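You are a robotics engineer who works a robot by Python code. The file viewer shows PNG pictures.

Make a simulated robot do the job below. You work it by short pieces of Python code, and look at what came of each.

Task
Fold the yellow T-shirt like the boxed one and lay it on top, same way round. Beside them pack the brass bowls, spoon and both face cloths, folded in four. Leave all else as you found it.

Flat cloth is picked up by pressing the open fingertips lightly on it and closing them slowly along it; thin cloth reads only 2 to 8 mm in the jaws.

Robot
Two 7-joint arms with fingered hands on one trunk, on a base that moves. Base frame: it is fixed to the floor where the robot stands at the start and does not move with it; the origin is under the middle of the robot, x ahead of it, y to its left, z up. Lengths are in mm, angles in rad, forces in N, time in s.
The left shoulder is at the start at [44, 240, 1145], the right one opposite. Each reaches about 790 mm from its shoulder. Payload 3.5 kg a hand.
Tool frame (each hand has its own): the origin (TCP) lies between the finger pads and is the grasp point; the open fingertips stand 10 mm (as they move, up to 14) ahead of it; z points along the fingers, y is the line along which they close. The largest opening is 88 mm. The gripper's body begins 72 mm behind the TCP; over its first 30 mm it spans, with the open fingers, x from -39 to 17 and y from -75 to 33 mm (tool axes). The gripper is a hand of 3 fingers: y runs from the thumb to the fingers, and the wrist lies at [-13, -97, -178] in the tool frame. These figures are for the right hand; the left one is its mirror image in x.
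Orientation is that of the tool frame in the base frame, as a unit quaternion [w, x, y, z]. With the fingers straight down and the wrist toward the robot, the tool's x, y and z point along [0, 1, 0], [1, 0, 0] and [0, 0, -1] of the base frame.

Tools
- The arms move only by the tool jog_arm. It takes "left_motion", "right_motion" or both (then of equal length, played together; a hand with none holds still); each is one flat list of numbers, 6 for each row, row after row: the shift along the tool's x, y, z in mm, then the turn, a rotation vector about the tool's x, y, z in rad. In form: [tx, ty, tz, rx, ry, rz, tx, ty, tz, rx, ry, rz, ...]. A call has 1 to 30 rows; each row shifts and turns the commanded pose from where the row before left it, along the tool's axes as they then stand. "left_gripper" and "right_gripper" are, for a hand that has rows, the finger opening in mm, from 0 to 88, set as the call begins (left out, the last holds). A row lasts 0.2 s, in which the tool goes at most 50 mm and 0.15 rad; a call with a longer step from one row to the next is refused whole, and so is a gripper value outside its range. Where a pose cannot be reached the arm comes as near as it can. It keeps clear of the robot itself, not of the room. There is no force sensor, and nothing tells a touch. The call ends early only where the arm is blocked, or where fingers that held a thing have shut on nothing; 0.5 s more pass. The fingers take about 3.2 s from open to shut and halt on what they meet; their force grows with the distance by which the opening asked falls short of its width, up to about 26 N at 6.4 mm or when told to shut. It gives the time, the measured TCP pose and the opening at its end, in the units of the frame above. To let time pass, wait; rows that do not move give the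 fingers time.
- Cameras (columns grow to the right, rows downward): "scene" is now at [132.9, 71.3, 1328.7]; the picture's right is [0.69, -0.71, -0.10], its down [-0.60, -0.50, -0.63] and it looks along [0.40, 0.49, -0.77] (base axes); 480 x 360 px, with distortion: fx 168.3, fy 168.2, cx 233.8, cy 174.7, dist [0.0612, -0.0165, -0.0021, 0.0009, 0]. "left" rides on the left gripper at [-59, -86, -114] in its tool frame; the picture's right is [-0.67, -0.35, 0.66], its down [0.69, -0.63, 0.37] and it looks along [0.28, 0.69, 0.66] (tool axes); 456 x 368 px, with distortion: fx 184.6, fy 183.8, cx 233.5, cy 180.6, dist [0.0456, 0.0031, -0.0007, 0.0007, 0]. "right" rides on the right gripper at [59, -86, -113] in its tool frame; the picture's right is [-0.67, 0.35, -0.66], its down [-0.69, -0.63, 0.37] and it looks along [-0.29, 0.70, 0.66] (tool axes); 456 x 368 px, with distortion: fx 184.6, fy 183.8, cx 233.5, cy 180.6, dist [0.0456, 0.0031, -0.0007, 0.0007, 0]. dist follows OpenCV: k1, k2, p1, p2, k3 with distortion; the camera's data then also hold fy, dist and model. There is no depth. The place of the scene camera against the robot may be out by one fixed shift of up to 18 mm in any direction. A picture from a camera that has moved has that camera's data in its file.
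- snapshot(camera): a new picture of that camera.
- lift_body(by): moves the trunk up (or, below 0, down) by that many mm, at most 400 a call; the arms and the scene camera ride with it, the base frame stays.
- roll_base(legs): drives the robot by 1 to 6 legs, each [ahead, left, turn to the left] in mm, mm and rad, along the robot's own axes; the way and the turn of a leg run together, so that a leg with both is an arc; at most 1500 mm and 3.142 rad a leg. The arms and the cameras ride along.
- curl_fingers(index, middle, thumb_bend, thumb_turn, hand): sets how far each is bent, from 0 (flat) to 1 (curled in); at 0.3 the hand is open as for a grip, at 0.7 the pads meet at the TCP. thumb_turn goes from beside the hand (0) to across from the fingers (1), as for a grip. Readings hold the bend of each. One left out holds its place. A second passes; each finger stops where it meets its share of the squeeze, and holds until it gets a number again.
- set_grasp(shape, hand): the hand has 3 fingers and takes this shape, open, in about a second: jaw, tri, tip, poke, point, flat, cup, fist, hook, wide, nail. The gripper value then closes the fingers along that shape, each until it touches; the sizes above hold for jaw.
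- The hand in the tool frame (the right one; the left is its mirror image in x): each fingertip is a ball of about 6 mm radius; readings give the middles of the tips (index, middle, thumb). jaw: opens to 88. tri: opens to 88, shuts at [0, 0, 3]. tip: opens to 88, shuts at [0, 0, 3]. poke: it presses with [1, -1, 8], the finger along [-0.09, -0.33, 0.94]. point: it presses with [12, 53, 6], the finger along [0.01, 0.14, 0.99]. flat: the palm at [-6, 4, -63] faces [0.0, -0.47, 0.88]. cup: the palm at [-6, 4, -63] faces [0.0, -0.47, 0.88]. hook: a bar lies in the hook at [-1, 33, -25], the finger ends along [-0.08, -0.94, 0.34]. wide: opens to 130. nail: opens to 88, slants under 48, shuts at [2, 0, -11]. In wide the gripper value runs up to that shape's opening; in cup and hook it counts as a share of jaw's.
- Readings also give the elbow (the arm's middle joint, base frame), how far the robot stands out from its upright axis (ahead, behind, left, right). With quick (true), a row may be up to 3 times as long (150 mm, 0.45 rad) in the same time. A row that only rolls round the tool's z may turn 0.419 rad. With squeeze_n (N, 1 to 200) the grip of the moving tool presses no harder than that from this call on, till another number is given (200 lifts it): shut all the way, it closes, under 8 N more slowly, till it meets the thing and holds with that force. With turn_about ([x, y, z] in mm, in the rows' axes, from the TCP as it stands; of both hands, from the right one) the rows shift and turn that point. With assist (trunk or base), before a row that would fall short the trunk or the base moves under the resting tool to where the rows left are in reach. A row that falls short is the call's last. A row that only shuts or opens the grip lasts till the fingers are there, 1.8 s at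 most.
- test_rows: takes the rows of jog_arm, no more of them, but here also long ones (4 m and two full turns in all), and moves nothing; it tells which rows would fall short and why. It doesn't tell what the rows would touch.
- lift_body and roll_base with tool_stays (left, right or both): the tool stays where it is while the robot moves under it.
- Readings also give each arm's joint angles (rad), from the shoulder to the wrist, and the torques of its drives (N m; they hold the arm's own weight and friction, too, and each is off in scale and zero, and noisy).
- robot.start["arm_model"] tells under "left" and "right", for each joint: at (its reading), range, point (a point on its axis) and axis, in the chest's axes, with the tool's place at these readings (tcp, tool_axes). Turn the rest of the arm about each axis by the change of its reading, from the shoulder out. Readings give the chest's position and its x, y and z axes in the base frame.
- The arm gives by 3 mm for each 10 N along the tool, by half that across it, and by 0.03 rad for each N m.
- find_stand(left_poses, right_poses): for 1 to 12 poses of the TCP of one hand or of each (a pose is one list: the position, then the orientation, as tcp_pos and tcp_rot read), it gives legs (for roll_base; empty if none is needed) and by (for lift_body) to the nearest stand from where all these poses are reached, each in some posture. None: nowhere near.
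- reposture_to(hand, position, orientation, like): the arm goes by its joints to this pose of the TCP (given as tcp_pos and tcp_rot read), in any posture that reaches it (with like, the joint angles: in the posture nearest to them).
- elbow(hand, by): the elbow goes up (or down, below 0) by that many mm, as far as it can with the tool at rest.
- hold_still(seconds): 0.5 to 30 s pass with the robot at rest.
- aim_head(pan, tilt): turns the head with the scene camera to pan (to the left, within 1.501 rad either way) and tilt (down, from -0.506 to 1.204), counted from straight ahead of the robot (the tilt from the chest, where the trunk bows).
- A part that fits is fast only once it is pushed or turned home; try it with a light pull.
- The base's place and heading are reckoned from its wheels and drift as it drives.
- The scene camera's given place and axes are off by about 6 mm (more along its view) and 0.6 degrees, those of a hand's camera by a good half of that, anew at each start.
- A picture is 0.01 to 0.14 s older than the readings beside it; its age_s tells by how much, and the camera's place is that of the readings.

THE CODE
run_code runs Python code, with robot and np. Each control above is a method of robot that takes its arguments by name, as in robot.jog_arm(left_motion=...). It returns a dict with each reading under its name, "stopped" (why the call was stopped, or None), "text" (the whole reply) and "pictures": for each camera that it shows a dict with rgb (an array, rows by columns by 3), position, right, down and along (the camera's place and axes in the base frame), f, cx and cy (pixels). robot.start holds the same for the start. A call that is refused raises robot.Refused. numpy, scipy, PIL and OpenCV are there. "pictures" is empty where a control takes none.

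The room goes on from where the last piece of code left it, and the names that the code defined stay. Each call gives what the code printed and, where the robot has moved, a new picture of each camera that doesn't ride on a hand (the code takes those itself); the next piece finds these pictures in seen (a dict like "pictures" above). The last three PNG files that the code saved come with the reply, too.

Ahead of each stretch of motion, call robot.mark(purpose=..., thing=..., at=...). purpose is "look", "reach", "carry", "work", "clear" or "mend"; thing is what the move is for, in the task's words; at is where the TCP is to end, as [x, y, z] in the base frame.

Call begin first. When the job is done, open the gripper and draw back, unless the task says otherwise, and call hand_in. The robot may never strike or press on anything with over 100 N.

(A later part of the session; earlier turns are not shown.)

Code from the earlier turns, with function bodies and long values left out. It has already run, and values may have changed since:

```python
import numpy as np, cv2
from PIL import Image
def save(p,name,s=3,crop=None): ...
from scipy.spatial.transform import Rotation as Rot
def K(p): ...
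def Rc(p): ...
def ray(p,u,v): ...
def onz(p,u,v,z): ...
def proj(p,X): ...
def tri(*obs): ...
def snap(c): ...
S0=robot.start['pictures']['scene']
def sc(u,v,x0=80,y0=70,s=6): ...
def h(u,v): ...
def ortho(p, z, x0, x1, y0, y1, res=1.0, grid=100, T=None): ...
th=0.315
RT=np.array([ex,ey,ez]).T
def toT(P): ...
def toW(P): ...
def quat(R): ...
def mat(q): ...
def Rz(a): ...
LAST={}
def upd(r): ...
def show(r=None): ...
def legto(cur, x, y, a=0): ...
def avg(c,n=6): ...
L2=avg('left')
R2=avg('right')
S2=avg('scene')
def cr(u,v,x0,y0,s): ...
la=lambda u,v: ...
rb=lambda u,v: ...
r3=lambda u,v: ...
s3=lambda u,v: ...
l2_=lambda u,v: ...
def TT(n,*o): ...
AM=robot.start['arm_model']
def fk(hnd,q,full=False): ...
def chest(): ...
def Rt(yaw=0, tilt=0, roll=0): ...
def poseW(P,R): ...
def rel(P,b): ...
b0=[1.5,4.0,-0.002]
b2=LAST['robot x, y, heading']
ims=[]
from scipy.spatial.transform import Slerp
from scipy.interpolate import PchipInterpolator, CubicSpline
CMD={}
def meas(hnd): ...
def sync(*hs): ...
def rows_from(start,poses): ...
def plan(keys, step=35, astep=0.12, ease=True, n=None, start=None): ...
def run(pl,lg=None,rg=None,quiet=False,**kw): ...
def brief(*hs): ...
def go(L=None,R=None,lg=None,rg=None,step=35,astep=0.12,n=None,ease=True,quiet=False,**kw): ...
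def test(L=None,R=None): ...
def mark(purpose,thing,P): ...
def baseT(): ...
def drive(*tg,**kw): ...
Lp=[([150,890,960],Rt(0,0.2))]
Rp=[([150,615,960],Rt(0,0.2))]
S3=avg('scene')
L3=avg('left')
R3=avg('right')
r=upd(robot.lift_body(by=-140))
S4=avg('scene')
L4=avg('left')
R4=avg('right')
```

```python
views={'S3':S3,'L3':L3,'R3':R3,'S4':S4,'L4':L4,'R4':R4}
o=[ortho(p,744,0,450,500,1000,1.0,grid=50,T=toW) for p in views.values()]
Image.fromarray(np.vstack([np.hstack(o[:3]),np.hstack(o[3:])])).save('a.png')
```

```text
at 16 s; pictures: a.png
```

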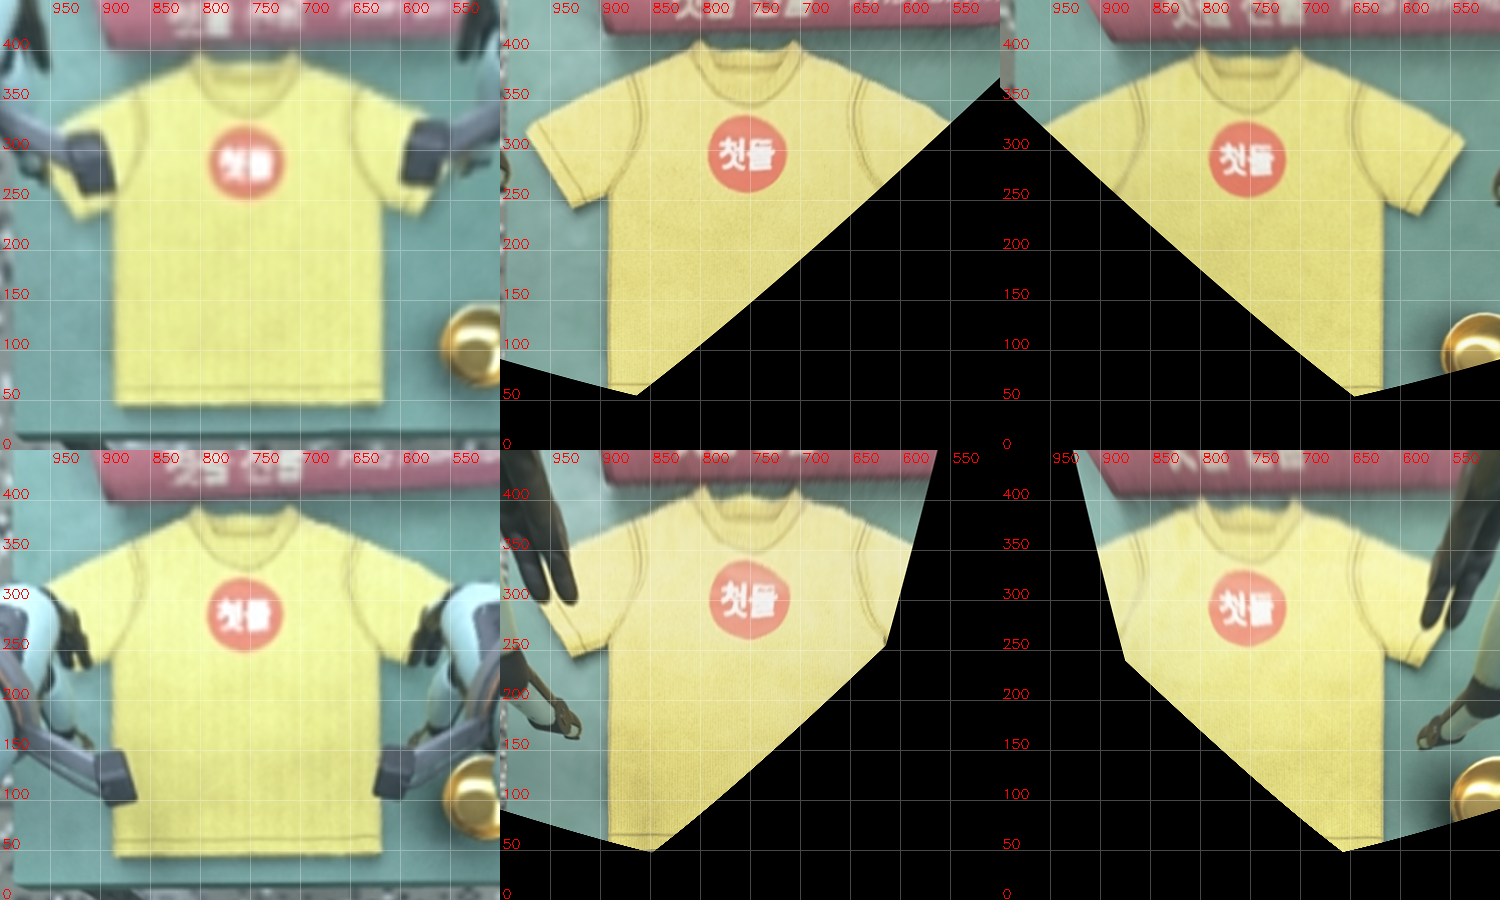

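```python
from scipy.optimize import least_squares
allv={'S2':S2,'L2':L2,'R2':R2,**views}
feat={'print':(290,753,44),'colL':(392,803,22),'colR':(392,703,22),'seamL':(368,864,22),'seamR':(368,641,22),'pitL':(250,890,20),'pitR':(248,617,20),'cuffLl':(240,926,18),'cuffRl':(236,582,18),'cuffLt':(316,970,18),'cuffRt':(308,537,18),'hemL':(52,888,22),'hemR':(50,618,22)}
vis={'S2':'seamR pitR cuffRl cuffRt hemL hemR cuffLl','L2':'print colL colR seamL pitL cuffLl cuffLt hemL','R2':'print colL colR seamL seamR pitL pitR cuffLl cuffRl cuffLt cuffRt hemR',
 'S3':'print colL colR seamL seamR hemL hemR','L3':'print colL colR seamL seamR pitL cuffLl cuffLt','R3':'print colL colR seamL seamR pitR cuffRl cuffRt',
 'S4':'print colL colR seamL seamR pitL pitR hemL hemR','L4':'print colL colR seamL seamR pitL cuffLl','R4':'print colL colR seamL seamR pitR cuffRl'}
def patch(p,x,y,hw,z=744,res=.5):
    im=ortho(p,z,x-hw,x+hw,y-hw,y+hw,res,grid=0,T=toW).astype(np.float32)
    g=(im[...,0]+im[...,1])/2-im[...,2]*0.6 
    return cv2.GaussianBlur(g,(0,0),3)
OBS=[];tiles=[]
for f,(x,y,hw) in feat.items():
    vs=[v for v in vis if f in vis[v].split()]
    ref=[v for v in ('R2','L3','S4') if v in vs][0]
    T0=patch(allv[ref],x,y,hw*.7 if f!='print' else hw)
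    s=''
    for v in vs:
        hw0=hw*.7 if f!='print' else hw
        I=patch(allv[v],x,y,hw0+20); m=cv2.matchTemplate(I,T0,cv2.TM_CCOEFF_NORMED); _,mx,_,(c,r_)=cv2.minMaxLoc(m)
        dx=-(r_-40)*.5; dy=-(c-40)*.5
        s+=' %s(%.1f,%.1f;%.2f)'%(v,dx,dy,mx)
        if mx>.85: OBS.append((f,v,proj(allv[v],toW([x+dx,y+dy,744]))[0]))
    print(f,s)
def corr(p,c):
    q=dict(p); R_=Rc(p); R2_=R_@Rot.from_rotvec(c[3:6]).as_matrix()
    q['position']=np.array(p['position'])+R_@c[:3]; q['right'],q['down'],q['along']=R2_.T; return q
fn=list(feat)
def moved(p,b):
    q=dict(p); c0=toW([-350,600,0]); Rb=Rz(b[2]); q['position']=Rb@(np.array(p['position'])-c0)+c0+[b[0],b[1],0]
    for k in('right','down','along'): q[k]=Rb@np.array(p[k])
    return q
def res(x):
    cs={'S':x[:6],'L':x[6:12],'R':x[12:18]}; b=x[18:21]; X=x[21:].reshape(-1,3); out=[]
    pv={v:corr(p,cs[v[0]]) for v,p in allv.items()}
    for v in('S2','L2','R2'): pv[v]=moved(pv[v],b)
    for f,v,uv in OBS: out+=list((proj(pv[v],toW(X[fn.index(f)]))[0]-uv)/.5)
    out+=list(cs['S']/[8,8,10,.008,.008,.008])+list(cs['L']/[2.5,2.5,3,.005,.005,.005])+list(cs['R']/[2.5,2.5,3,.005,.005,.005])+list(b/[5,5,.01])
    out+=list((X[:,2]-X[:,2].mean())/2.5)
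    return np.array(out)
x0=np.r_[np.zeros(21),np.array([[a,b,744] for a,b,c in feat.values()]).ravel()]
so=least_squares(res,x0,loss='soft_l1',x_scale=np.r_[[1,1,1,.003,.003,.003]*3,1,1,.003,np.ones(len(fn)*3)])
x=so.x; np.set_printoptions(suppress=True,precision=4,linewidth=150)
print(x[:18].reshape(3,6),x[18:21],np.sqrt(np.mean(res(x)[:2*len(OBS)]**2))*.5)
for f,X in zip(fn,x[21:].reshape(-1,3)): print(f,X.round(1))
CAL={'scene':x[:6].copy(),'left':x[6:12].copy(),'right':x[12:18].copy()}
```

```text
print  L2(6.5,-2.0;0.99) R2(0.0,0.0;1.00) S3(-3.0,2.5;0.99) L3(6.0,1.5;0.99) R3(0.5,1.5;0.99) S4(-4.5,4.0;1.00) L4(10.5,-0.5;0.98) R4(2.0,2.0;0.99)
colL  L2(8.0,-1.0;1.00) R2(0.0,0.0;1.00) S3(-5.0,1.5;0.99) L3(9.0,2.5;1.00) R3(1.0,0.5;1.00) S4(-8.0,4.5;1.00) L4(13.0,1.0;0.99) R4(1.0,1.0;1.00)
colR  L2(6.0,1.0;1.00) R2(0.0,0.0;1.00) S3(-3.0,4.0;1.00) L3(9.5,2.0;1.00) R3(2.0,0.5;1.00) S4(-5.5,5.5;1.00) L4(10.5,0.5;1.00) R4(-1.0,0.0;0.99)
seamL  L2(8.0,-0.5;1.00) R2(0.0,0.0;1.00) S3(-6.0,3.0;0.99) L3(8.5,4.0;1.00) R3(0.5,2.0;1.00) S4(-8.5,3.0;1.00) L4(12.5,3.0;1.00) R4(0.0,2.0;1.00)
seamR  S2(-13.5,-20.0;0.99) R2(0.0,0.0;1.00) S3(0.0,4.5;1.00) L3(8.0,0.0;1.00) R3(2.0,2.0;1.00) S4(-2.5,7.5;1.00) L4(12.0,-3.5;1.00) R4(1.5,-0.5;1.00)
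pitL  L2(5.0,4.0;1.00) R2(0.0,0.0;1.00) L3(6.0,5.5;1.00) S4(-7.0,2.0;0.99) L4(6.0,5.5;1.00)
pitR  S2(-3.0,-0.5;0.99) R2(0.0,0.0;1.00) R3(1.5,0.0;1.00) S4(-2.0,4.0;1.00) R4(-2.0,-1.0;0.99)
cuffLl  S2(-9.0,-1.5;0.98) L2(5.5,0.5;0.98) R2(0.0,0.0;1.00) L3(6.0,6.0;1.00) L4(7.0,6.5;1.00)
cuffRl  S2(-3.0,0.0;0.99) R2(0.0,0.0;1.00) R3(1.5,0.5;1.00) R4(0.0,0.0;1.00)
cuffLt  L2(8.0,1.5;1.00) R2(0.0,0.0;1.00) L3(7.0,6.5;1.00)
cuffRt  S2(-2.5,1.0;0.98) R2(0.0,0.0;1.00) R3(1.5,0.0;0.99)
hemL  S2(-2.0,-3.5;0.99) L2(7.5,4.5;0.99) S3(1.5,-1.0;0.99) S4(0.0,0.0;1.00)
hemR  S2(-2.0,-1.0;0.98) R2(0.0,0.0;1.00) S3(0.0,-0.5;0.98) S4(-0.5,1.5;0.99)
[[ 0.834  -0.37   -5.3485  0.0019  0.0011  0.0125]
 [ 4.1194  2.1578 -0.5264 -0.0013  0.0049 -0.0046]
 [ 0.5299 -0.6366 -2.0593 -0.0041  0.0004 -0.0022]] [0.7777 0.0573 0.002 ] 0.4311575755355594
print [287.1 753.4 746.8]
colL [391.  803.  744.5]
colR [395.  703.  741.9]
seamL [365.3 864.2 745.4]
seamR [367.5 640.9 745.1]
pitL [251.3 892.3 740.8]
pitR [249.  615.4 742.2]
cuffLl [238.5 926.7 744.3]
cuffRl [236.1 581.1 743.7]
cuffLt [314.6 970.6 744. ]
cuffRt [308.5 535.7 743.7]
hemL [ 55.6 890.1 741.7]
hemR [ 48.9 617.1 743.8]
at 16 s; pictures: none, as the robot has not moved
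```

```python
_avg=avg
def pic(c,n=4): return corr(_avg(c,n),CAL[c])
def chestT(s=None,b=None):
    # chest pose in table frame for trunk offset s (0=start) and base b=(x,y,heading)
    if s is None:
        cp,cR=chest(); return toT(cp),RT.T@cR
    f=s/-140.; b=b or baseT()
    p=np.array([14+66*f,0,1146.5-158*f]); Rb=Rz(b[2])
    return Rb@p+[b[0],b[1],0],Rb@Rot.from_rotvec([0,.144+.221*f,0]).as_matrix()
def ik(hnd,P,R,q0,ch,w=0.02,iters=60):
    cp,cR=ch; Pc=cR.T@(np.array(P,float)-cp); Rc_=cR.T@R; q=np.array(q0,float); rg=np.array(AM[hnd]['range'])
    for i in range(iters):
        p,r,pts,axs=fk(hnd,q,True); e=np.r_[(Pc-p)/300,Rot.from_matrix(Rc_@r.T).as_rotvec()]
        if np.abs(e).max()<1e-3: break
        J=np.vstack([np.cross(axs,p-pts).T/300,axs.T])
        W=np.clip(np.minimum(q-rg[:,0],rg[:,1]-q)/.5,.05,1)
        dq=W*(J.T@np.linalg.solve((J*W)@J.T+w*w*np.eye(6),e)); dq*=min(1,.3/np.abs(dq).max()); q=np.clip(q+dq,rg[:,0],rg[:,1])
    return q,float(np.linalg.norm(e[:3])*300),float(np.linalg.norm(e[3:])),cp+cR@pts[3]
def sols(hnd,P,R,ch,n=40,seed=0):
    rs=np.random.RandomState(seed); rg=np.array(AM[hnd]['range']); out=[]
    for i in range(n):
        q,e,a,el=ik(hnd,P,R,rs.uniform(rg[:,0],rg[:,1]),ch)
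        if e<1 and a<.01: out.append((q,el,np.minimum(q-rg[:,0],rg[:,1]-q).min()))
    return sorted(out,key=lambda t:(np.sign(t[0][5]),t[1][2]))
def follow(hnd,poses,q,ch,pr=True):
    P0,R0=poses[0]
    for P,R in poses:
        for t in np.linspace(0,1,6)[1:]:
            q,e,a,el=ik(hnd,np.array(P0)*(1-t)+np.array(P)*t,Slerp([0,1],Rot.from_matrix([R0,R]))(t).as_matrix(),q,ch)
        P0,R0=P,R
        if pr: print(' ',hnd,np.round(P),q.round(2),round(e,1),round(a,3),el.round())
    return q
for hnd,y in(('left',882),('right',622)):
    print(hnd)
    for q,el,m in sols(hnd,[345,y,750],Rt(),chestT(),24): print(q.round(2),el.round(),round(m,2))
```

```text
left
[ 1.12  0.1   0.04  1.52  0.6  -1.97  0.88] [ 15. 962. 774.] 0.5
[ 1.32 -0.38  0.71  1.53 -0.04 -1.74  0.25] [ -7. 831. 812.] 0.02
[ 1.19  0.49 -0.41  1.52  0.98 -1.86  1.24] [  39. 1057.  816.] 0.9
[ 1.34 -0.4   0.76  1.53 -0.08 -1.71  0.21] [ -7. 825. 817.] 0.0
[ 1.23  0.58 -0.52  1.53  1.05 -1.81  1.3 ] [  45. 1074.  833.] 0.98
[ 2.42 -0.31  2.56  1.53 -1.03 -0.74 -0.79] [  16.  775. 1048.] 0.01
[ 1.12  0.21 -0.08  1.52  2.57  1.96  2.84] [ 21. 989. 779.] 0.16
[ 1.43  0.8  -0.92  1.54 -2.86  1.57 -2.61] [  61. 1111.  902.] 0.0
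[ 1.43  0.8  -0.92  1.54 -2.86  1.57 -2.61] [  61. 1111.  902.] 0.0
[ 1.43  0.8  -0.93  1.54 -2.86  1.56 -2.61] [  61. 1111.  904.] 0.01
[ 1.43  0.81 -0.93  1.54 -2.85  1.56 -2.61] [  61. 1112.  904.] 0.01
[ 2.34 -0.4   2.39  1.53  1.76  0.87  2.  ] [  10.  764. 1021.] 0.0
[ 2.41 -0.32  2.54  1.53  1.73  0.75  1.97] [  16.  774. 1046.] 0.02
[ 2.42  0.62 -2.57  1.53 -1.9   0.43 -1.58] [  72.  995. 1131.] 0.0
right
[ 1.12  0.11  0.03  1.52  0.61 -1.97  0.89] [ 16. 538. 774.] 0.51
[ 1.31 -0.38  0.7   1.53 -0.05 -1.74  0.26] [ -7. 669. 811.] 0.02
[ 1.18  0.47 -0.38  1.52  0.96 -1.88  1.23] [ 39. 450. 811.] 0.87
[ 1.33 -0.4   0.74  1.53 -0.08 -1.71  0.23] [ -8. 675. 815.] 0.0
[ 1.22  0.55 -0.49  1.53  1.02 -1.83  1.29] [ 45. 433. 827.] 0.95
[ 2.42 -0.32  2.56  1.53 -1.04 -0.73 -0.78] [  15.  726. 1048.] 0.01
[ 1.13  0.2  -0.08  1.52  2.56  1.97  2.84] [ 22. 514. 778.] 0.16
[ 1.44  0.8  -0.93  1.54 -2.86  1.57 -2.6 ] [ 63. 391. 903.] 0.0
[ 1.44  0.8  -0.93  1.54 -2.86  1.57 -2.6 ] [ 63. 391. 903.] 0.0
[ 1.44  0.8  -0.94  1.54 -2.86  1.57 -2.6 ] [ 64. 390. 905.] 0.01
[ 1.44  0.8  -0.94  1.54 -2.85  1.57 -2.59] [ 64. 390. 905.] 0.01
[ 2.35 -0.4   2.4   1.53  1.75  0.85  2.01] [   9.  737. 1023.] 0.0
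[ 2.41 -0.33  2.54  1.53  1.73  0.75  1.99] [  14.  728. 1045.] 0.03
[ 2.42  0.61 -2.57  1.53 -1.89  0.44 -1.58] [  73.  507. 1131.] 0.0
at 16 s; pictures: none, as the robot has not moved
```

```python
ch=chestT()
tgt=([325,622,860],Rt())
for q,el,m in sols('right',*tgt,ch,60,1):
    if q[5]<0 and m>.2: print(q.round(2),el.round(),round(m,2))
qt,e,a,el=ik('right',*tgt,[1.6,.85,-1.0,1.6,1.4,-1.7,1.6],ch); print(qt,el)
def sweep(hnd,qa,qb,ch):
    cp,cR=ch
    for t in np.linspace(0,1,11):
        p,r,pts,ax=fk(hnd,np.array(qa)*(1-t)+np.array(qb)*t,True)
        print(round(t,1),(cp+cR@p).round(),'z-axis',(cR@r[:,2]).round(2),'cam',(cp+cR@(p+r@[59,-86,-113])).round(),'wrist',(cp+cR@pts[5]).round())
sweep('right',LAST['right_joint angles'],qt,ch)
```

```text
[ 1.35 -0.11  0.33  1.64  0.55 -2.37  0.85] [ 37. 610. 823.] 0.29
[ 1.31  0.2  -0.    1.63  1.02 -2.46  1.26] [ 55. 527. 823.] 0.41
[ 1.36 -0.12  0.34  1.64  0.53 -2.36  0.83] [ 36. 614. 824.] 0.28
[ 1.31  0.23 -0.03  1.63  1.05 -2.45  1.28] [ 57. 520. 825.] 0.41
[ 1.31  0.26 -0.06  1.63  1.09 -2.44  1.31] [ 58. 511. 828.] 0.42
[ 1.32  0.37 -0.17  1.63  1.19 -2.39  1.4 ] [ 63. 484. 839.] 0.47
[ 1.34  0.47 -0.27  1.64  1.27 -2.33  1.46] [ 66. 460. 853.] 0.53
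[ 1.47  0.75 -0.61  1.64  1.43 -2.05  1.56] [ 72. 403. 913.] 0.81
[ 1.56  0.85 -0.79  1.65  1.48 -1.9   1.58] [ 71. 387. 945.] 0.86
[ 1.6   0.89 -0.87  1.65  1.5  -1.84  1.58] [ 71. 382. 960.] 0.86
[ 1.86  1.01 -1.27  1.66  1.56 -1.54  1.6 ] [  65.  373. 1027.] 0.85
[ 2.39  0.97 -2.04  1.66  1.68 -1.    1.57] [  46.  411. 1139.] 0.53
[ 1.6593  0.9255 -0.9584  1.6541  1.5133 -1.7685  1.5881] [ 69.9479 377.606  975.9002]
0.0 [147. 611. 818.] z-axis [ 0.19  0.   -0.98] cam [ 41. 670. 913.] wrist [ 18. 598. 974.]
0.1 [112. 664. 796.] z-axis [-0.13  0.33 -0.94] cam [ 59. 698. 936.] wrist [ 38. 613. 978.]
0.2 [ 83. 730. 811.] z-axis [-0.3   0.69 -0.66] cam [ 91. 716. 964.] wrist [ 59. 626. 984.]
0.3 [ 80. 795. 863.] z-axis [-0.22  0.95 -0.23] cam [134. 718. 984.] wrist [ 78. 638. 991.]
0.4 [116. 838. 934.] z-axis [0.11 0.98 0.17] cam [174. 707. 988.] wrist [ 98. 647. 999.]
0.5 [185. 844. 997.] z-axis [0.55 0.76 0.35] cam [202. 692. 976.] wrist [ 119.  652. 1008.]
0.6 [ 267.  812. 1027.] z-axis [0.89 0.39 0.21] cam [212. 685. 960.] wrist [ 140.  654. 1017.]
0.7 [ 334.  756. 1015.] z-axis [ 0.99  0.05 -0.16] cam [213. 686. 952.] wrist [ 161.  651. 1026.]
0.8 [368. 697. 969.] z-axis [ 0.8  -0.13 -0.59] cam [215. 691. 955.] wrist [ 183.  642. 1033.]
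0.9 [362. 650. 909.] z-axis [ 0.42 -0.13 -0.9 ] cam [224. 691. 965.] wrist [ 206.  629. 1037.]
1.0 [325. 622. 860.] z-axis [-0.  0. -1.] cam [239. 681. 973.] wrist [ 228.  609. 1038.]
at 16 s; pictures: none, as the robot has not moved
```

```python
def flip(y): return [([345,y,790],Rt()),([345,y,748],Rt()),([350,y,900],Rt(0,.2)),([380,y,1100],Rt(0,.6)),([300,y,980],Rt(0,.5)),([200,y,860],Rt(0,.4)),([150,y,800],Rt(0,.2))]
for hnd,y in(('left',882),('right',622)):
    follow(hnd,[CMD[hnd]]+flip(y),LAST[hnd+'_joint angles'],chestT())
test(flip(882),flip(622))
```

```text
left [147. 888. 824.] [ 1.24  1.   -0.76  2.51  1.46 -2.34  2.26] 0.3 0.001 [  15. 1175.  894.]
  left [345 882 790] [ 1.39  0.74 -0.72  1.55  1.24 -1.77  1.43] 0.0 0.0 [  62. 1100.  891.]
  left [345 882 748] [ 1.33  0.72 -0.74  1.53  1.14 -1.67  1.39] 0.1 0.0 [  54. 1099.  870.]
  left [350 882 900] [ 1.51  0.8  -0.65  1.68  1.26 -1.88  1.5 ] 0.0 0.0 [  70. 1107.  932.]
  left [ 380  882 1100] [ 1.8   0.81 -0.57  1.57  1.08 -1.78  1.35] 0.0 0.0 [  84. 1086. 1012.]
  left [300 882 980] [ 1.51  0.9  -0.59  2.03  1.18 -2.02  1.7 ] 0.0 0.0 [  59. 1133.  945.]
  left [200 882 860] [ 1.23  0.93 -0.69  2.42  1.18 -2.24  2.05] 0.0 0.0 [  21. 1162.  882.]
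  left [150 882 800] [ 1.14  0.92 -0.75  2.49  1.33 -2.35  2.2 ] 0.3 0.0 [   7. 1165.  860.]
  right [149. 613. 816.] [ 2.41  1.14 -2.11  2.51 -2.86  1.48 -1.43] 0.2 0.001 [  21.  367. 1140.]
  right [345 622 790] [ 2.08  0.94 -1.82  1.57 -2.24  1.07 -2.11] 0.0 0.0 [  73.  404. 1066.]
  right [345 622 748] [ 2.    0.9  -1.83  1.54 -2.32  1.02 -2.03] 0.1 0.0 [  79.  408. 1042.]
  right [350 622 900] [ 2.27  1.04 -1.8   1.69 -2.34  1.15 -2.07] 0.0 0.0 [  47.  388. 1116.]
  right [ 380  622 1100] [ 2.51  1.08 -1.74  1.59 -2.47  1.17 -2.13] 0.0 0.0 [  14.  391. 1172.]
  right [300 622 980] [ 2.46  1.19 -1.85  2.05 -2.7   1.33 -1.83] 0.0 0.0 [   5.  359. 1156.]
  right [200 622 860] [ 2.84  0.79 -2.57  2.41 -2.86  1.21 -0.89] 8.0 0.059 [ -10.  474. 1234.]
  right [150 622 800] [ 2.7   0.79 -2.5   2.48 -2.86  1.21 -0.91] 1.4 0.009 [  18.  469. 1206.]
right hand would fall short: row 6 (row 6: joint 3, 5 at its end (1 is at the shoulder); short by 21.0 mm and 0.0 rad; another posture of the arm reaches the last pose; with assist the robot looks for a place from which the rows are in reach)
left fingertips at the last pose, as now bent (base frame): [[115.0, 1229.0, 802.0], [109.0, 1242.0, 801.0], [55.0, 1215.0, 789.0]]
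right fingertips at the last pose, as now bent (base frame): [[192.0, 992.0, 801.0], [196.0, 979.0, 801.0], [135.0, 968.0, 789.0]]
at 16 s; pictures: scene
```

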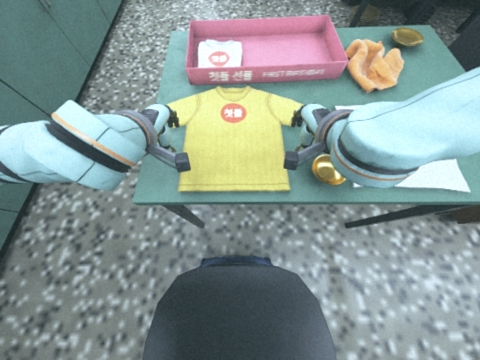

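```python
qa=follow('right',[CMD['right'],([320,590,880],Rt())],LAST['right_joint angles'],ch)
tgt=([335,622,850],Rt())
qt,e,a,el=ik('right',*tgt,[1.8,1.0,-1.25,1.6,1.5,-1.5,1.6],ch); print(qt,el)
sweep('right',qa,qt,ch)
```

```text
right [149. 613. 816.] [ 2.41  1.14 -2.11  2.51 -2.86  1.48 -1.43] 0.2 0.001 [  21.  367. 1140.]
  right [320 590 880] [ 2.25  1.12 -1.79  1.7  -2.12  1.19 -2.29] 0.0 0.0 [  36.  366. 1112.]
[ 1.8286  0.9826 -1.2493  1.6145  1.5312 -1.5279  1.5647] [  68.908   377.386  1017.5402]
0.0 [320. 590. 880.] z-axis [ 0.  0. -1.] cam [234. 649. 993.] wrist [ 223.  577. 1058.]
0.1 [300. 672. 889.] z-axis [-0.12  0.52 -0.85] cam [ 244.  676. 1032.] wrist [ 225.  583. 1055.]
0.2 [292. 737. 930.] z-axis [-0.11  0.89 -0.44] cam [ 268.  675. 1068.] wrist [ 226.  589. 1052.]
0.3 [305. 770. 986.] z-axis [0.08 1.   0.06] cam [ 298.  651. 1083.] wrist [ 227.  594. 1049.]
0.4 [ 336.  770. 1033.] z-axis [0.41 0.81 0.42] cam [ 321.  620. 1066.] wrist [ 229.  598. 1046.]
0.5 [ 376.  742. 1054.] z-axis [0.76 0.43 0.48] cam [ 326.  599. 1027.] wrist [ 230.  602. 1043.]
0.6 [ 409.  703. 1041.] z-axis [0.97 0.05 0.22] cam [311. 599. 984.] wrist [ 231.  605. 1040.]
0.7 [ 424.  665. 1000.] z-axis [ 0.95 -0.21 -0.22] cam [285. 617. 955.] wrist [ 233.  607. 1037.]
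0.8 [415. 638. 945.] z-axis [ 0.72 -0.27 -0.64] cam [261. 644. 947.] wrist [ 235.  609. 1034.]
0.9 [383. 625. 891.] z-axis [ 0.36 -0.18 -0.92] cam [249. 667. 954.] wrist [ 236.  609. 1031.]
1.0 [335. 622. 850.] z-axis [ 0.  0. -1.] cam [249. 681. 963.] wrist [ 238.  609. 1028.]
at 16 s; pictures: none, as the robot has not moved
```

```python
mark('reach','yellow T-shirt',[335,622,850])
go(R=[([320,600,900],Rt(0,0.1))],step=45)
pw=poseW(*tgt)
try:
    r=upd(robot.reposture_to(hand='right',position=pw[:3],orientation=pw[3:],like=[float(v) for v in qt])); sync('right'); print(r['stopped']); brief()
except robot.Refused as e: print('refused',e)
```

```text
right [321.3 599.7 896.7] err [ 1.3 -0.3 -3.3] 0.006 grip 48.8 q [2.421, 1.115, -1.983, 1.777, -2.138, 1.066, -2.1] el [  21.  378. 1147.]
None
left [148.3 888.2 821.7] err [ 1.  -0.1 -1.8] 0.004 grip 49.2 q [1.264, 1.007, -0.782, 2.519, 1.471, -2.347, 2.288] el [  17. 1177.  900.]
right [334.9 622.3 849.3] err [0. 0. 0.] 0.0 grip 48.8 q [1.82, 0.995, -1.234, 1.637, 1.531, -1.539, 1.574] el [  65.  375. 1018.]
at 22 s; pictures: scene
```

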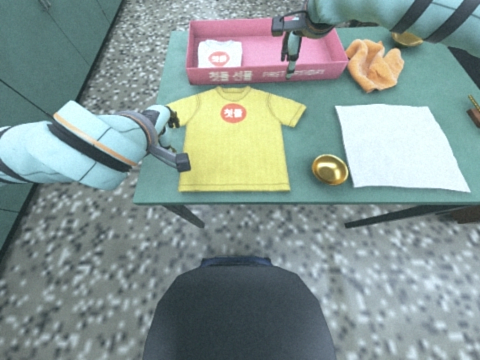

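```python
mark('reach','yellow T-shirt',[340,878,765])
Rp0=Rt(0,-0.05)
go([([300,880,812],Rt(0,0.03)),([340,878,765],Rp0)],[([338,626,805],Rp0),([341,628,765],Rp0)],lg=42,rg=42,step=35)
def tips(hnd):
    P,R=meas(hnd); return (np.array(LAST[hnd+'_fingertips'])@R.T+P)
def force(hnd,tau):
    cp,cR=chestT(); p,r,pts,axs=fk(hnd,LAST[hnd+'_joint angles'],True); J=np.cross(axs,p-pts)/1000
    return cR@np.linalg.lstsq(J,np.array(tau),rcond=None)[0]
def st():
    for hnd in('left','right'):
        P,R=meas(hnd); print(hnd,P.round(1),'err',(P-CMD[hnd][0]).round(1),'g',LAST[hnd+'_grip_width'],'tipz',tips(hnd)[:,2].round(1),'tau',LAST[hnd+'_joint torques'][:6],'bend',LAST[hnd+'_bend'])
st()
L5=pic('left');R5=pic('right')
def two(a,b,name='a.png',s=3,ca=(130,70,370,330),cb=(86,70,326,330)):
    save(np.hstack([a['rgb'][ca[1]:ca[3],ca[0]:ca[2]],b['rgb'][cb[1]:cb[3],cb[0]:cb[2]]]),name,s)
two(L5,R5)
Image.fromarray(np.hstack([ortho(L5,744,250,430,780,980,.35,grid=25,T=toW),ortho(R5,744,250,430,526,726,.35,grid=25,T=toW)])).save('b.png')
```

```text
left [340.8 878.1 763.1] err [ 0.8  0.1 -1.9] 0.006 grip 42.0 q [1.37, 0.707, -0.721, 1.531, 1.248, -1.785, 1.433] el [  59. 1096.  880.]
right [341.2 627.5 764.9] err [ 0.2 -0.5 -0.1] 0.004 grip 41.8 q [1.689, 0.904, -1.267, 1.548, 1.398, -1.428, 1.543] el [ 73. 389. 974.]
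left [340.8 878.1 763.1] err [ 0.8  0.1 -1.9] g 42.0 tipz [757.5 758.8 763.2] tau [14.53, 4.79, 5.24, 3.1, -0.27, 0.16] bend [0.51, 0.51, 0.5, 1.0]
right [341.2 627.5 764.9] err [ 0.2 -0.5 -0.1] g 41.8 tipz [760.8 760.7 763.3] tau [12.67, 5.09, 4.92, 0.81, -0.34, 0.03] bend [0.51, 0.51, 0.51, 1.0]
at 24 s; pictures: scene, a.png, b.png
```

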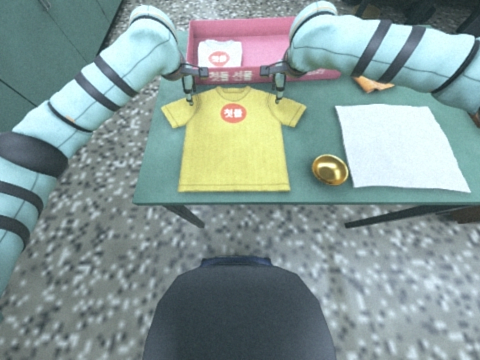

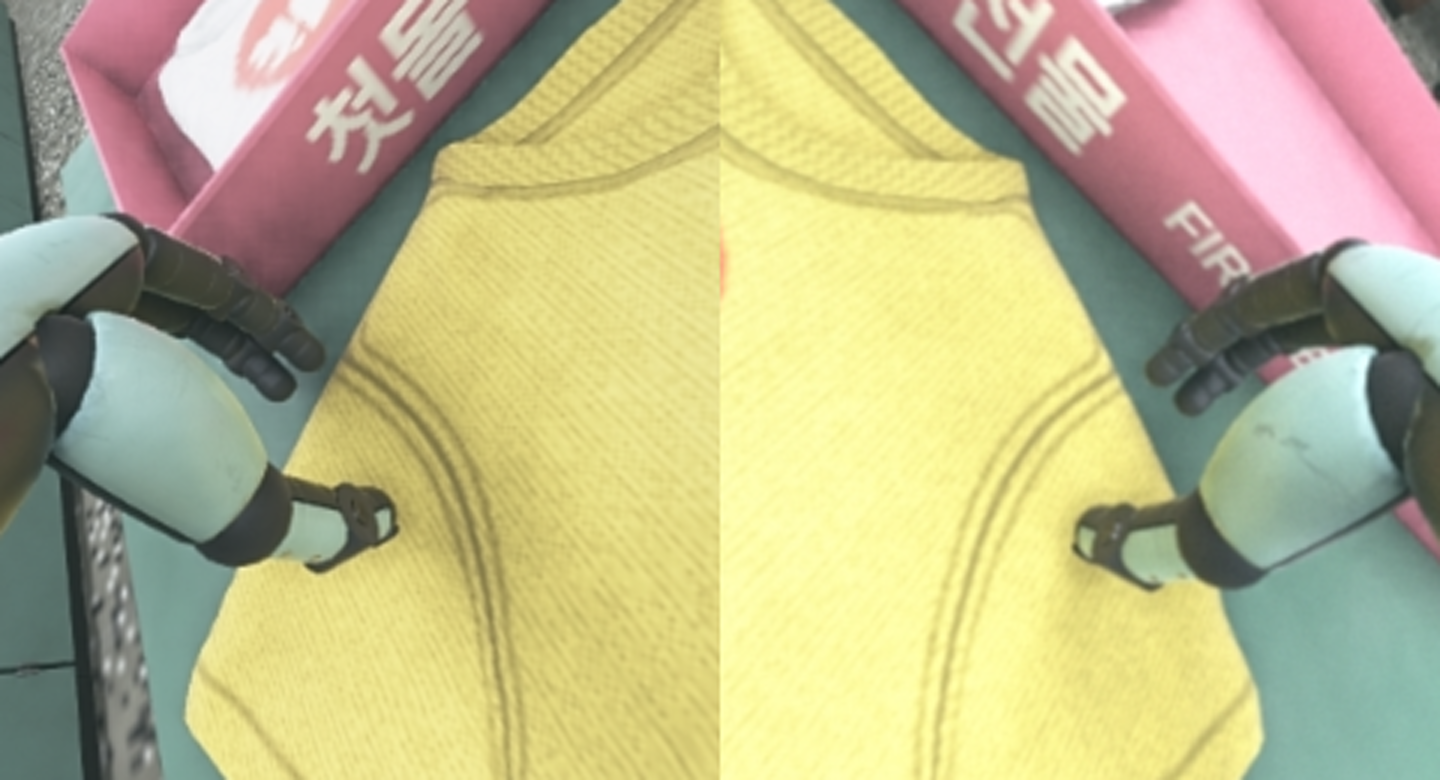

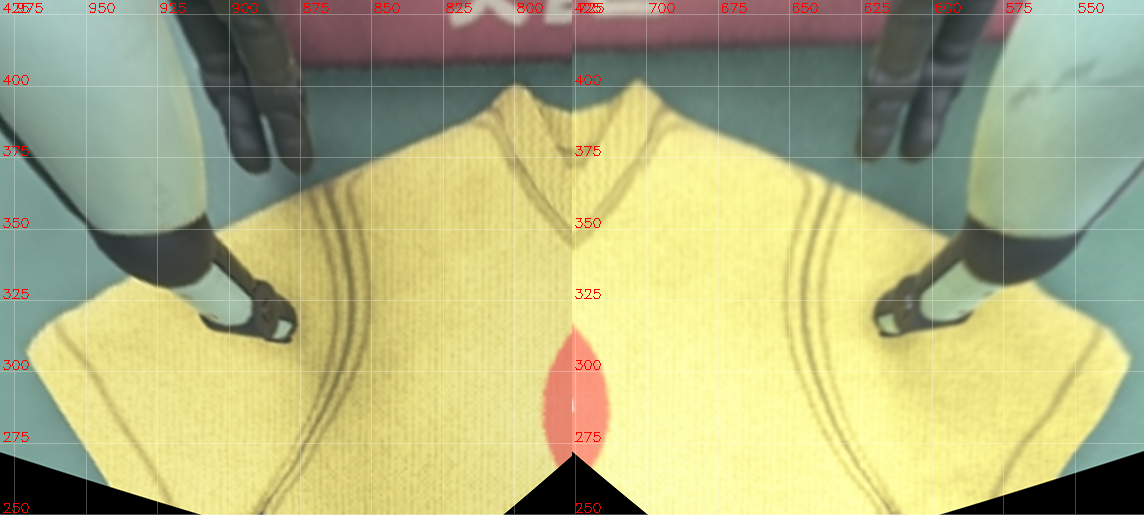

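```python
mark('reach','yellow T-shirt',[340,878,748])
def dz(d,hs=('left','right'),n=None,**kw):
    d=np.broadcast_to(d,len(hs))
    k={h_:[(CMD[h_][0]+[0,0,dd],CMD[h_][1])] for h_,dd in zip(hs,d)}
    return go(k.get('left'),k.get('right'),quiet=True,n=n,**kw)
st()
dz([-9,-11],n=2); st()
dz(-3); st()
```

```text
left [340.8 878.1 763.1] err [ 0.8  0.1 -1.9] g 42.0 tipz [757.5 758.8 763.2] tau [14.53, 4.79, 5.24, 3.1, -0.27, 0.16] bend [0.51, 0.51, 0.5, 1.0]
right [341.2 627.5 764.9] err [ 0.2 -0.5 -0.1] g 41.8 tipz [760.8 760.7 763.3] tau [12.67, 5.09, 4.92, 0.81, -0.34, 0.03] bend [0.51, 0.51, 0.51, 1.0]
left [340.7 878.  754.2] err [ 0.7 -0.  -1.8] g 42.0 tipz [748.6 749.9 754.3] tau [14.61, 5.39, 5.39, 3.19, -0.27, 0.1] bend [0.51, 0.51, 0.5, 1.0]
right [340.8 627.6 754.9] err [-0.2 -0.4  0.9] g 41.8 tipz [750.8 750.7 753.2] tau [12.72, 5.77, 4.75, 0.95, -0.35, -0.03] bend [0.51, 0.51, 0.51, 1.0]
left [340.7 878.  752.2] err [ 0.7 -0.  -0.8] g 42.0 tipz [747.7 747.9 752.3] tau [13.47, 4.43, 4.64, 2.67, -0.15, 0.12] bend [0.51, 0.51, 0.5, 1.0]
right [340.8 627.6 751.5] err [-0.2 -0.4  0.5] g 41.8 tipz [747.4 747.3 749.8] tau [12.35, 4.57, 4.61, 0.71, -0.27, 0.03] bend [0.51, 0.51, 0.51, 1.0]
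at 26 s; pictures: scene
```

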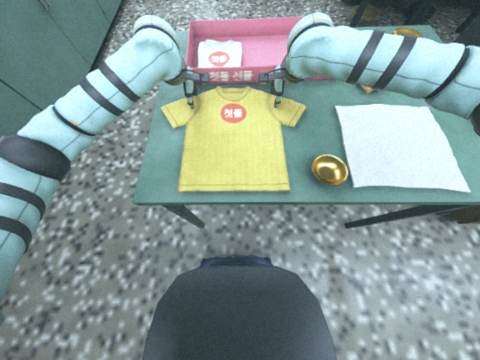

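```python
dz([-2.5,-2.5]); st(); print(LAST['left_fingertips'],LAST['right_fingertips'])
two(pic('left'),pic('right'),s=4,ca=(170,130,330,290),cb=(126,130,286,290))
```

```text
left [340.5 877.8 751.8] err [ 0.5 -0.2  1.3] g 42.2 tipz [747.4 747.6 751.8] tau [11.43, 3.67, 3.24, 1.79, 0.25, 0.01] bend [0.51, 0.51, 0.5, 1.0]
right [340.7 627.6 751.1] err [-0.3 -0.4  2.6] g 42.0 tipz [747.2 747.1 749.2] tau [10.06, 3.56, 3.26, 0.55, 0.09, 0.03] bend [0.51, 0.51, 0.51, 1.0]
[[-5.3, 27.4, 3.1], [8.8, 26.1, 2.9], [0.1, -28.2, 1.4]] [[4.7, 26.9, 2.7], [-8.3, 27.0, 2.8], [-0.2, -27.8, 3.1]]
at 26 s; pictures: scene, a.png
```

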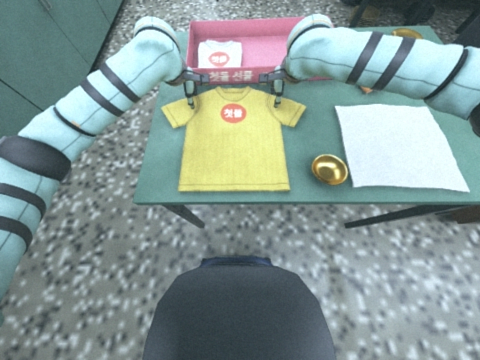

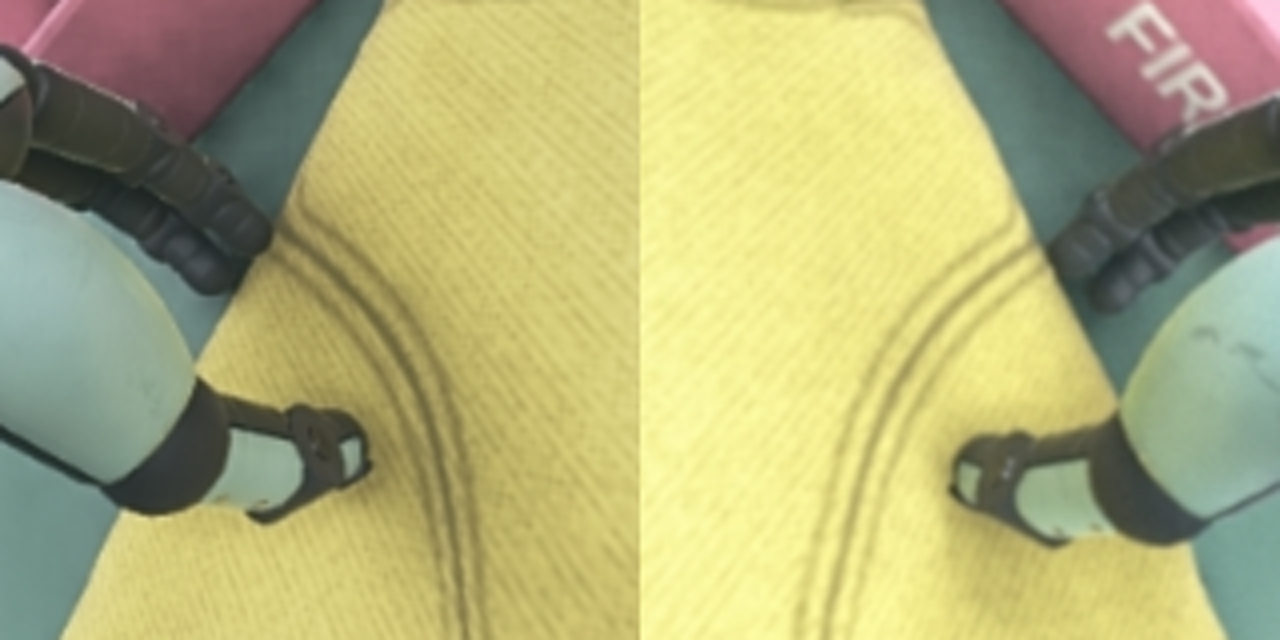

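```python
ZT=741.3
go([([340,878,748.6],Rt(0,0.02))],[([341,628,747.6],Rt(0,0.0))],n=1,quiet=True); st()
def grip(lg=None,rg=None,n=1,**kw):
    a=dict(kw)
    if lg is not None: a['left_motion']=[0]*6*n; a['left_gripper']=lg
    if rg is not None: a['right_motion']=[0]*6*n; a['right_gripper']=rg
    r=upd(robot.jog_arm(**a)); 
    if r['stopped']: print('STOPPED',r['stopped'])
    return r
grip(0,0); st(); print(LAST['clock'])
def close2(s=4): two(pic('left'),pic('right'),s=s,ca=(150,100,350,300),cb=(106,100,306,300))
close2()
```

```text
left [340.1 877.3 751.3] err [ 0.1 -0.7  2.7] g 42.0 tipz [748.7 748.7 749. ] tau [9.89, 3.57, 2.21, 1.07, 0.25, -0.19] bend [0.51, 0.51, 0.5, 1.0]
right [340.1 627.3 750.8] err [-0.9 -0.7  3.2] g 41.2 tipz [747.3 747.9 749.7] tau [10.06, 3.93, 2.97, 0.56, 0.04, -0.11] bend [0.5, 0.51, 0.51, 1.0]
left [339.8 877.4 750.8] err [-0.2 -0.6  2.2] g 0.6 tipz [748.5 748.7 748.5] tau [9.92, 4.98, 2.77, 1.37, -0.09, -0.09] bend [0.72, 0.72, 0.61, 1.0]
right [340.1 627.4 751.6] err [-0.9 -0.6  4. ] g 0.0 tipz [748.1 748.5 748.9] tau [9.68, 4.92, 2.67, 0.66, -0.05, -0.12] bend [0.71, 0.71, 0.69, 1.0]
29.9
at 30 s; pictures: scene, a.png
```

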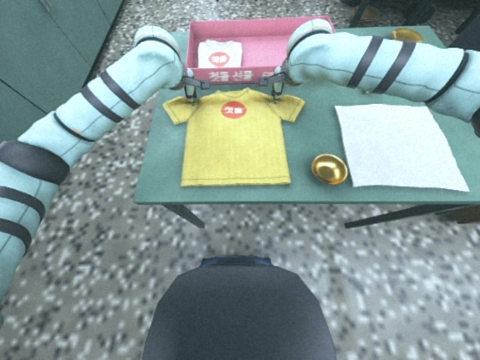

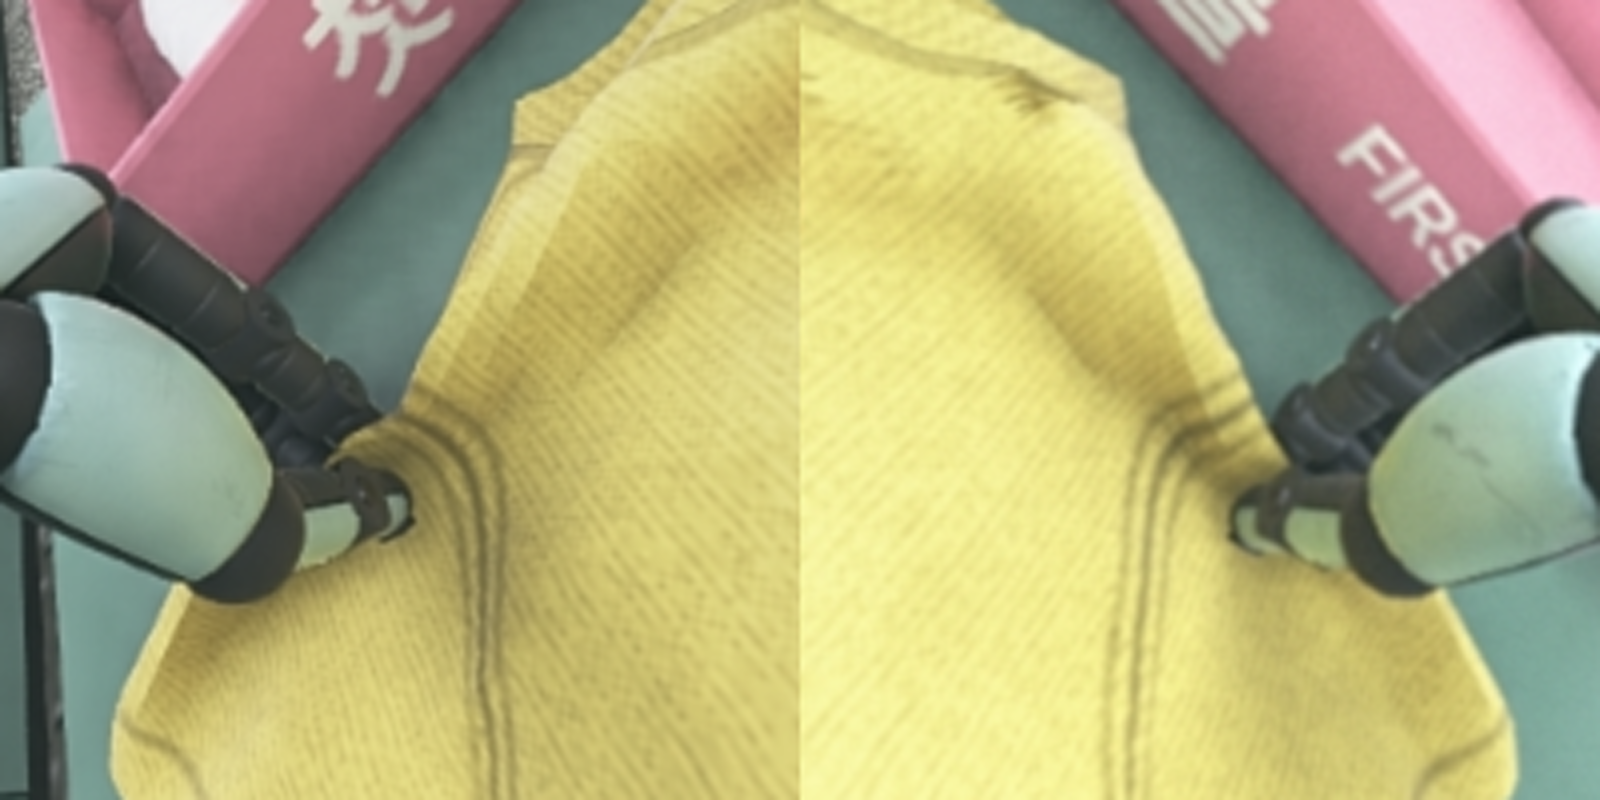

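```python
mark('work','yellow T-shirt',[340,878,780])
go([([340,877,780],Rt(0,0.03))],[([341,629,780],Rt(0,0.03))],n=3,quiet=True); st(); print(LAST['left_fingertips'],LAST['right_fingertips'])
close2()
```

```text
left [340.9 877.  779.1] err [ 0.9  0.  -0.9] g 0.0 tipz [776.8 775.6 776.6] tau [15.17, 5.66, 5.64, 3.14, -0.22, -0.02] bend [0.71, 0.72, 0.64, 1.0]
right [340.8 628.2 780.9] err [-0.2 -0.8  0.9] g 0.0 tipz [777.4 775.7 777.9] tau [13.13, 5.48, 5.05, 0.71, -0.31, -0.08] bend [0.7, 0.71, 0.69, 1.0]
[[-5.3, -1.3, 2.3], [10.2, -0.9, 3.4], [0.4, -13.3, 2.1]] [[4.3, 1.1, 3.5], [-8.4, 0.5, 5.2], [1.0, -11.1, 2.7]]
at 31 s; pictures: scene, a.png
```

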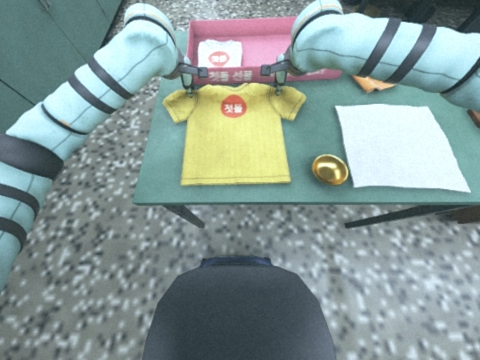

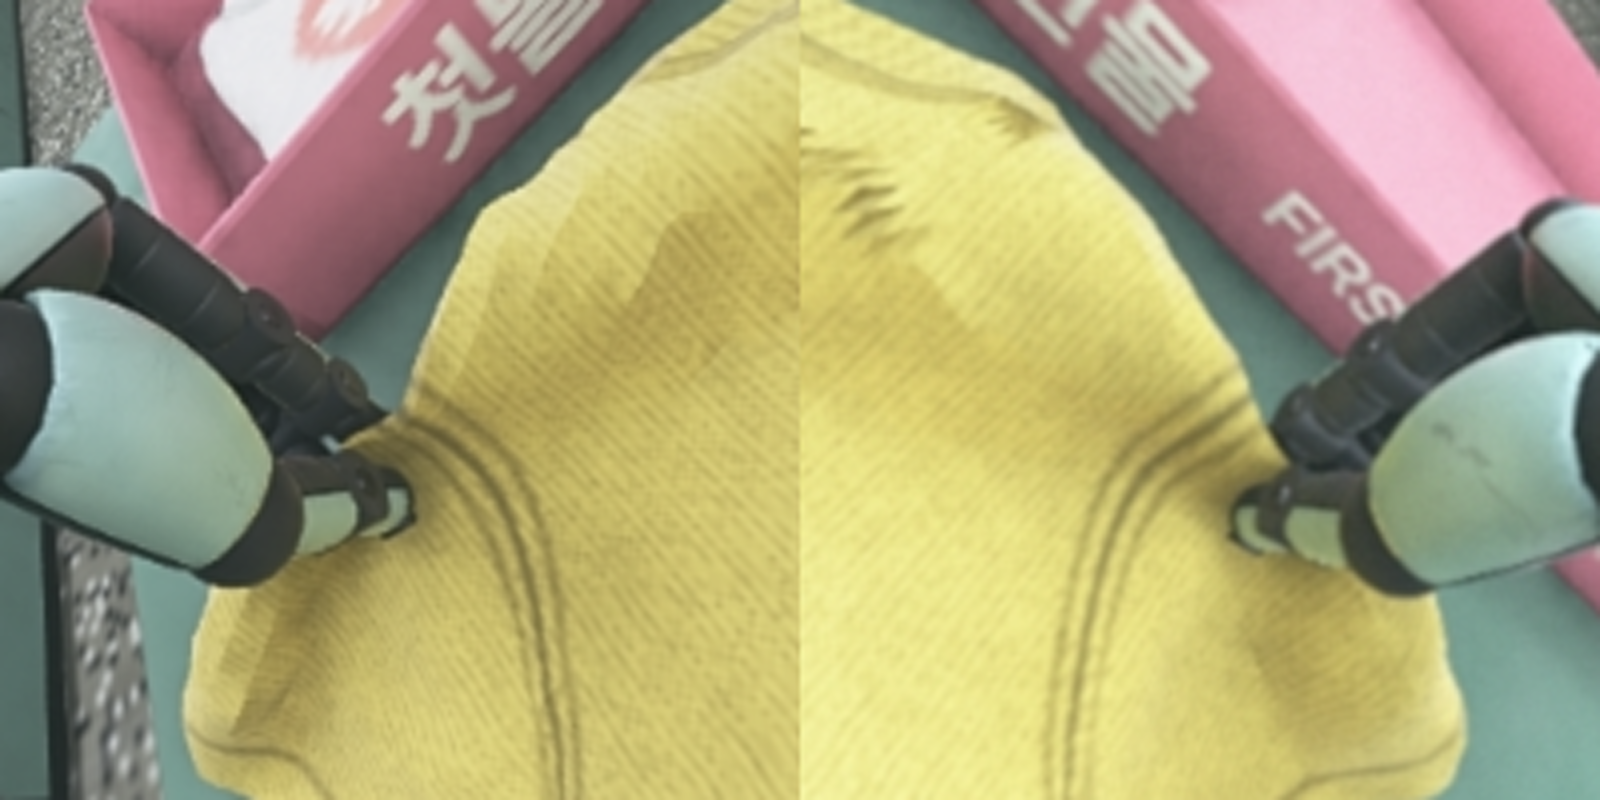

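```python
mark('work','yellow T-shirt',[388,877,1062])
r=upd(robot.lift_body(by=100)); sync(); print(r['stopped']); brief()
def both(pts,yc=753,hw=123,yaw=0):
    return [([x,yc+hw,z],Rt(yaw,t)) for x,z,t in pts],[([x,yc-hw,z],Rt(-yaw,t)) for x,z,t in pts]
Lp,Rp=both([(355,970,.25),(388,1062,.45)])
go(Lp,Rp,step=28)
print(chestT(),LAST['stands out'])
S=pic('scene'); save(S,'a.png',3); two(pic('left'),pic('right'),'b.png',s=2,ca=(0,0,456,368),cb=(0,0,456,368))
```

```text
None
left [341.6 876.7 876. ] err [0. 0. 0.] 0.0 grip 0.0 q [1.18, 0.482, -0.557, 1.311, 0.976, -1.66, 1.185] el [  12. 1053.  977.]
right [341.7 628.  877.9] err [0. 0. 0.] 0.0 grip 0.0 q [1.349, 0.668, -0.939, 1.323, 1.173, -1.475, 1.335] el [  26.  420. 1035.]
left [ 386.7  876.5 1064.5] err [-1.3  0.5  2.5] 0.007 grip 0.0 q [1.368, 0.548, -0.483, 1.414, 0.794, -1.576, 1.169] el [  34. 1056. 1039.]
right [ 386.5  630.4 1064.6] err [-1.5  0.4  2.6] 0.005 grip 0.0 q [1.529, 0.75, -0.853, 1.424, 0.962, -1.436, 1.374] el [  34.  413. 1098.]
(array([-307.6128,  751.1635, 1104.8   ]), array([[ 0.9805, -0.0024,  0.1966],
       [ 0.0024,  1.    ,  0.0003],
       [-0.1966,  0.0002,  0.9805]])) [750.0, 260.0, 380.0, 420.0]
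at 37 s; pictures: scene, a.png, b.png
```

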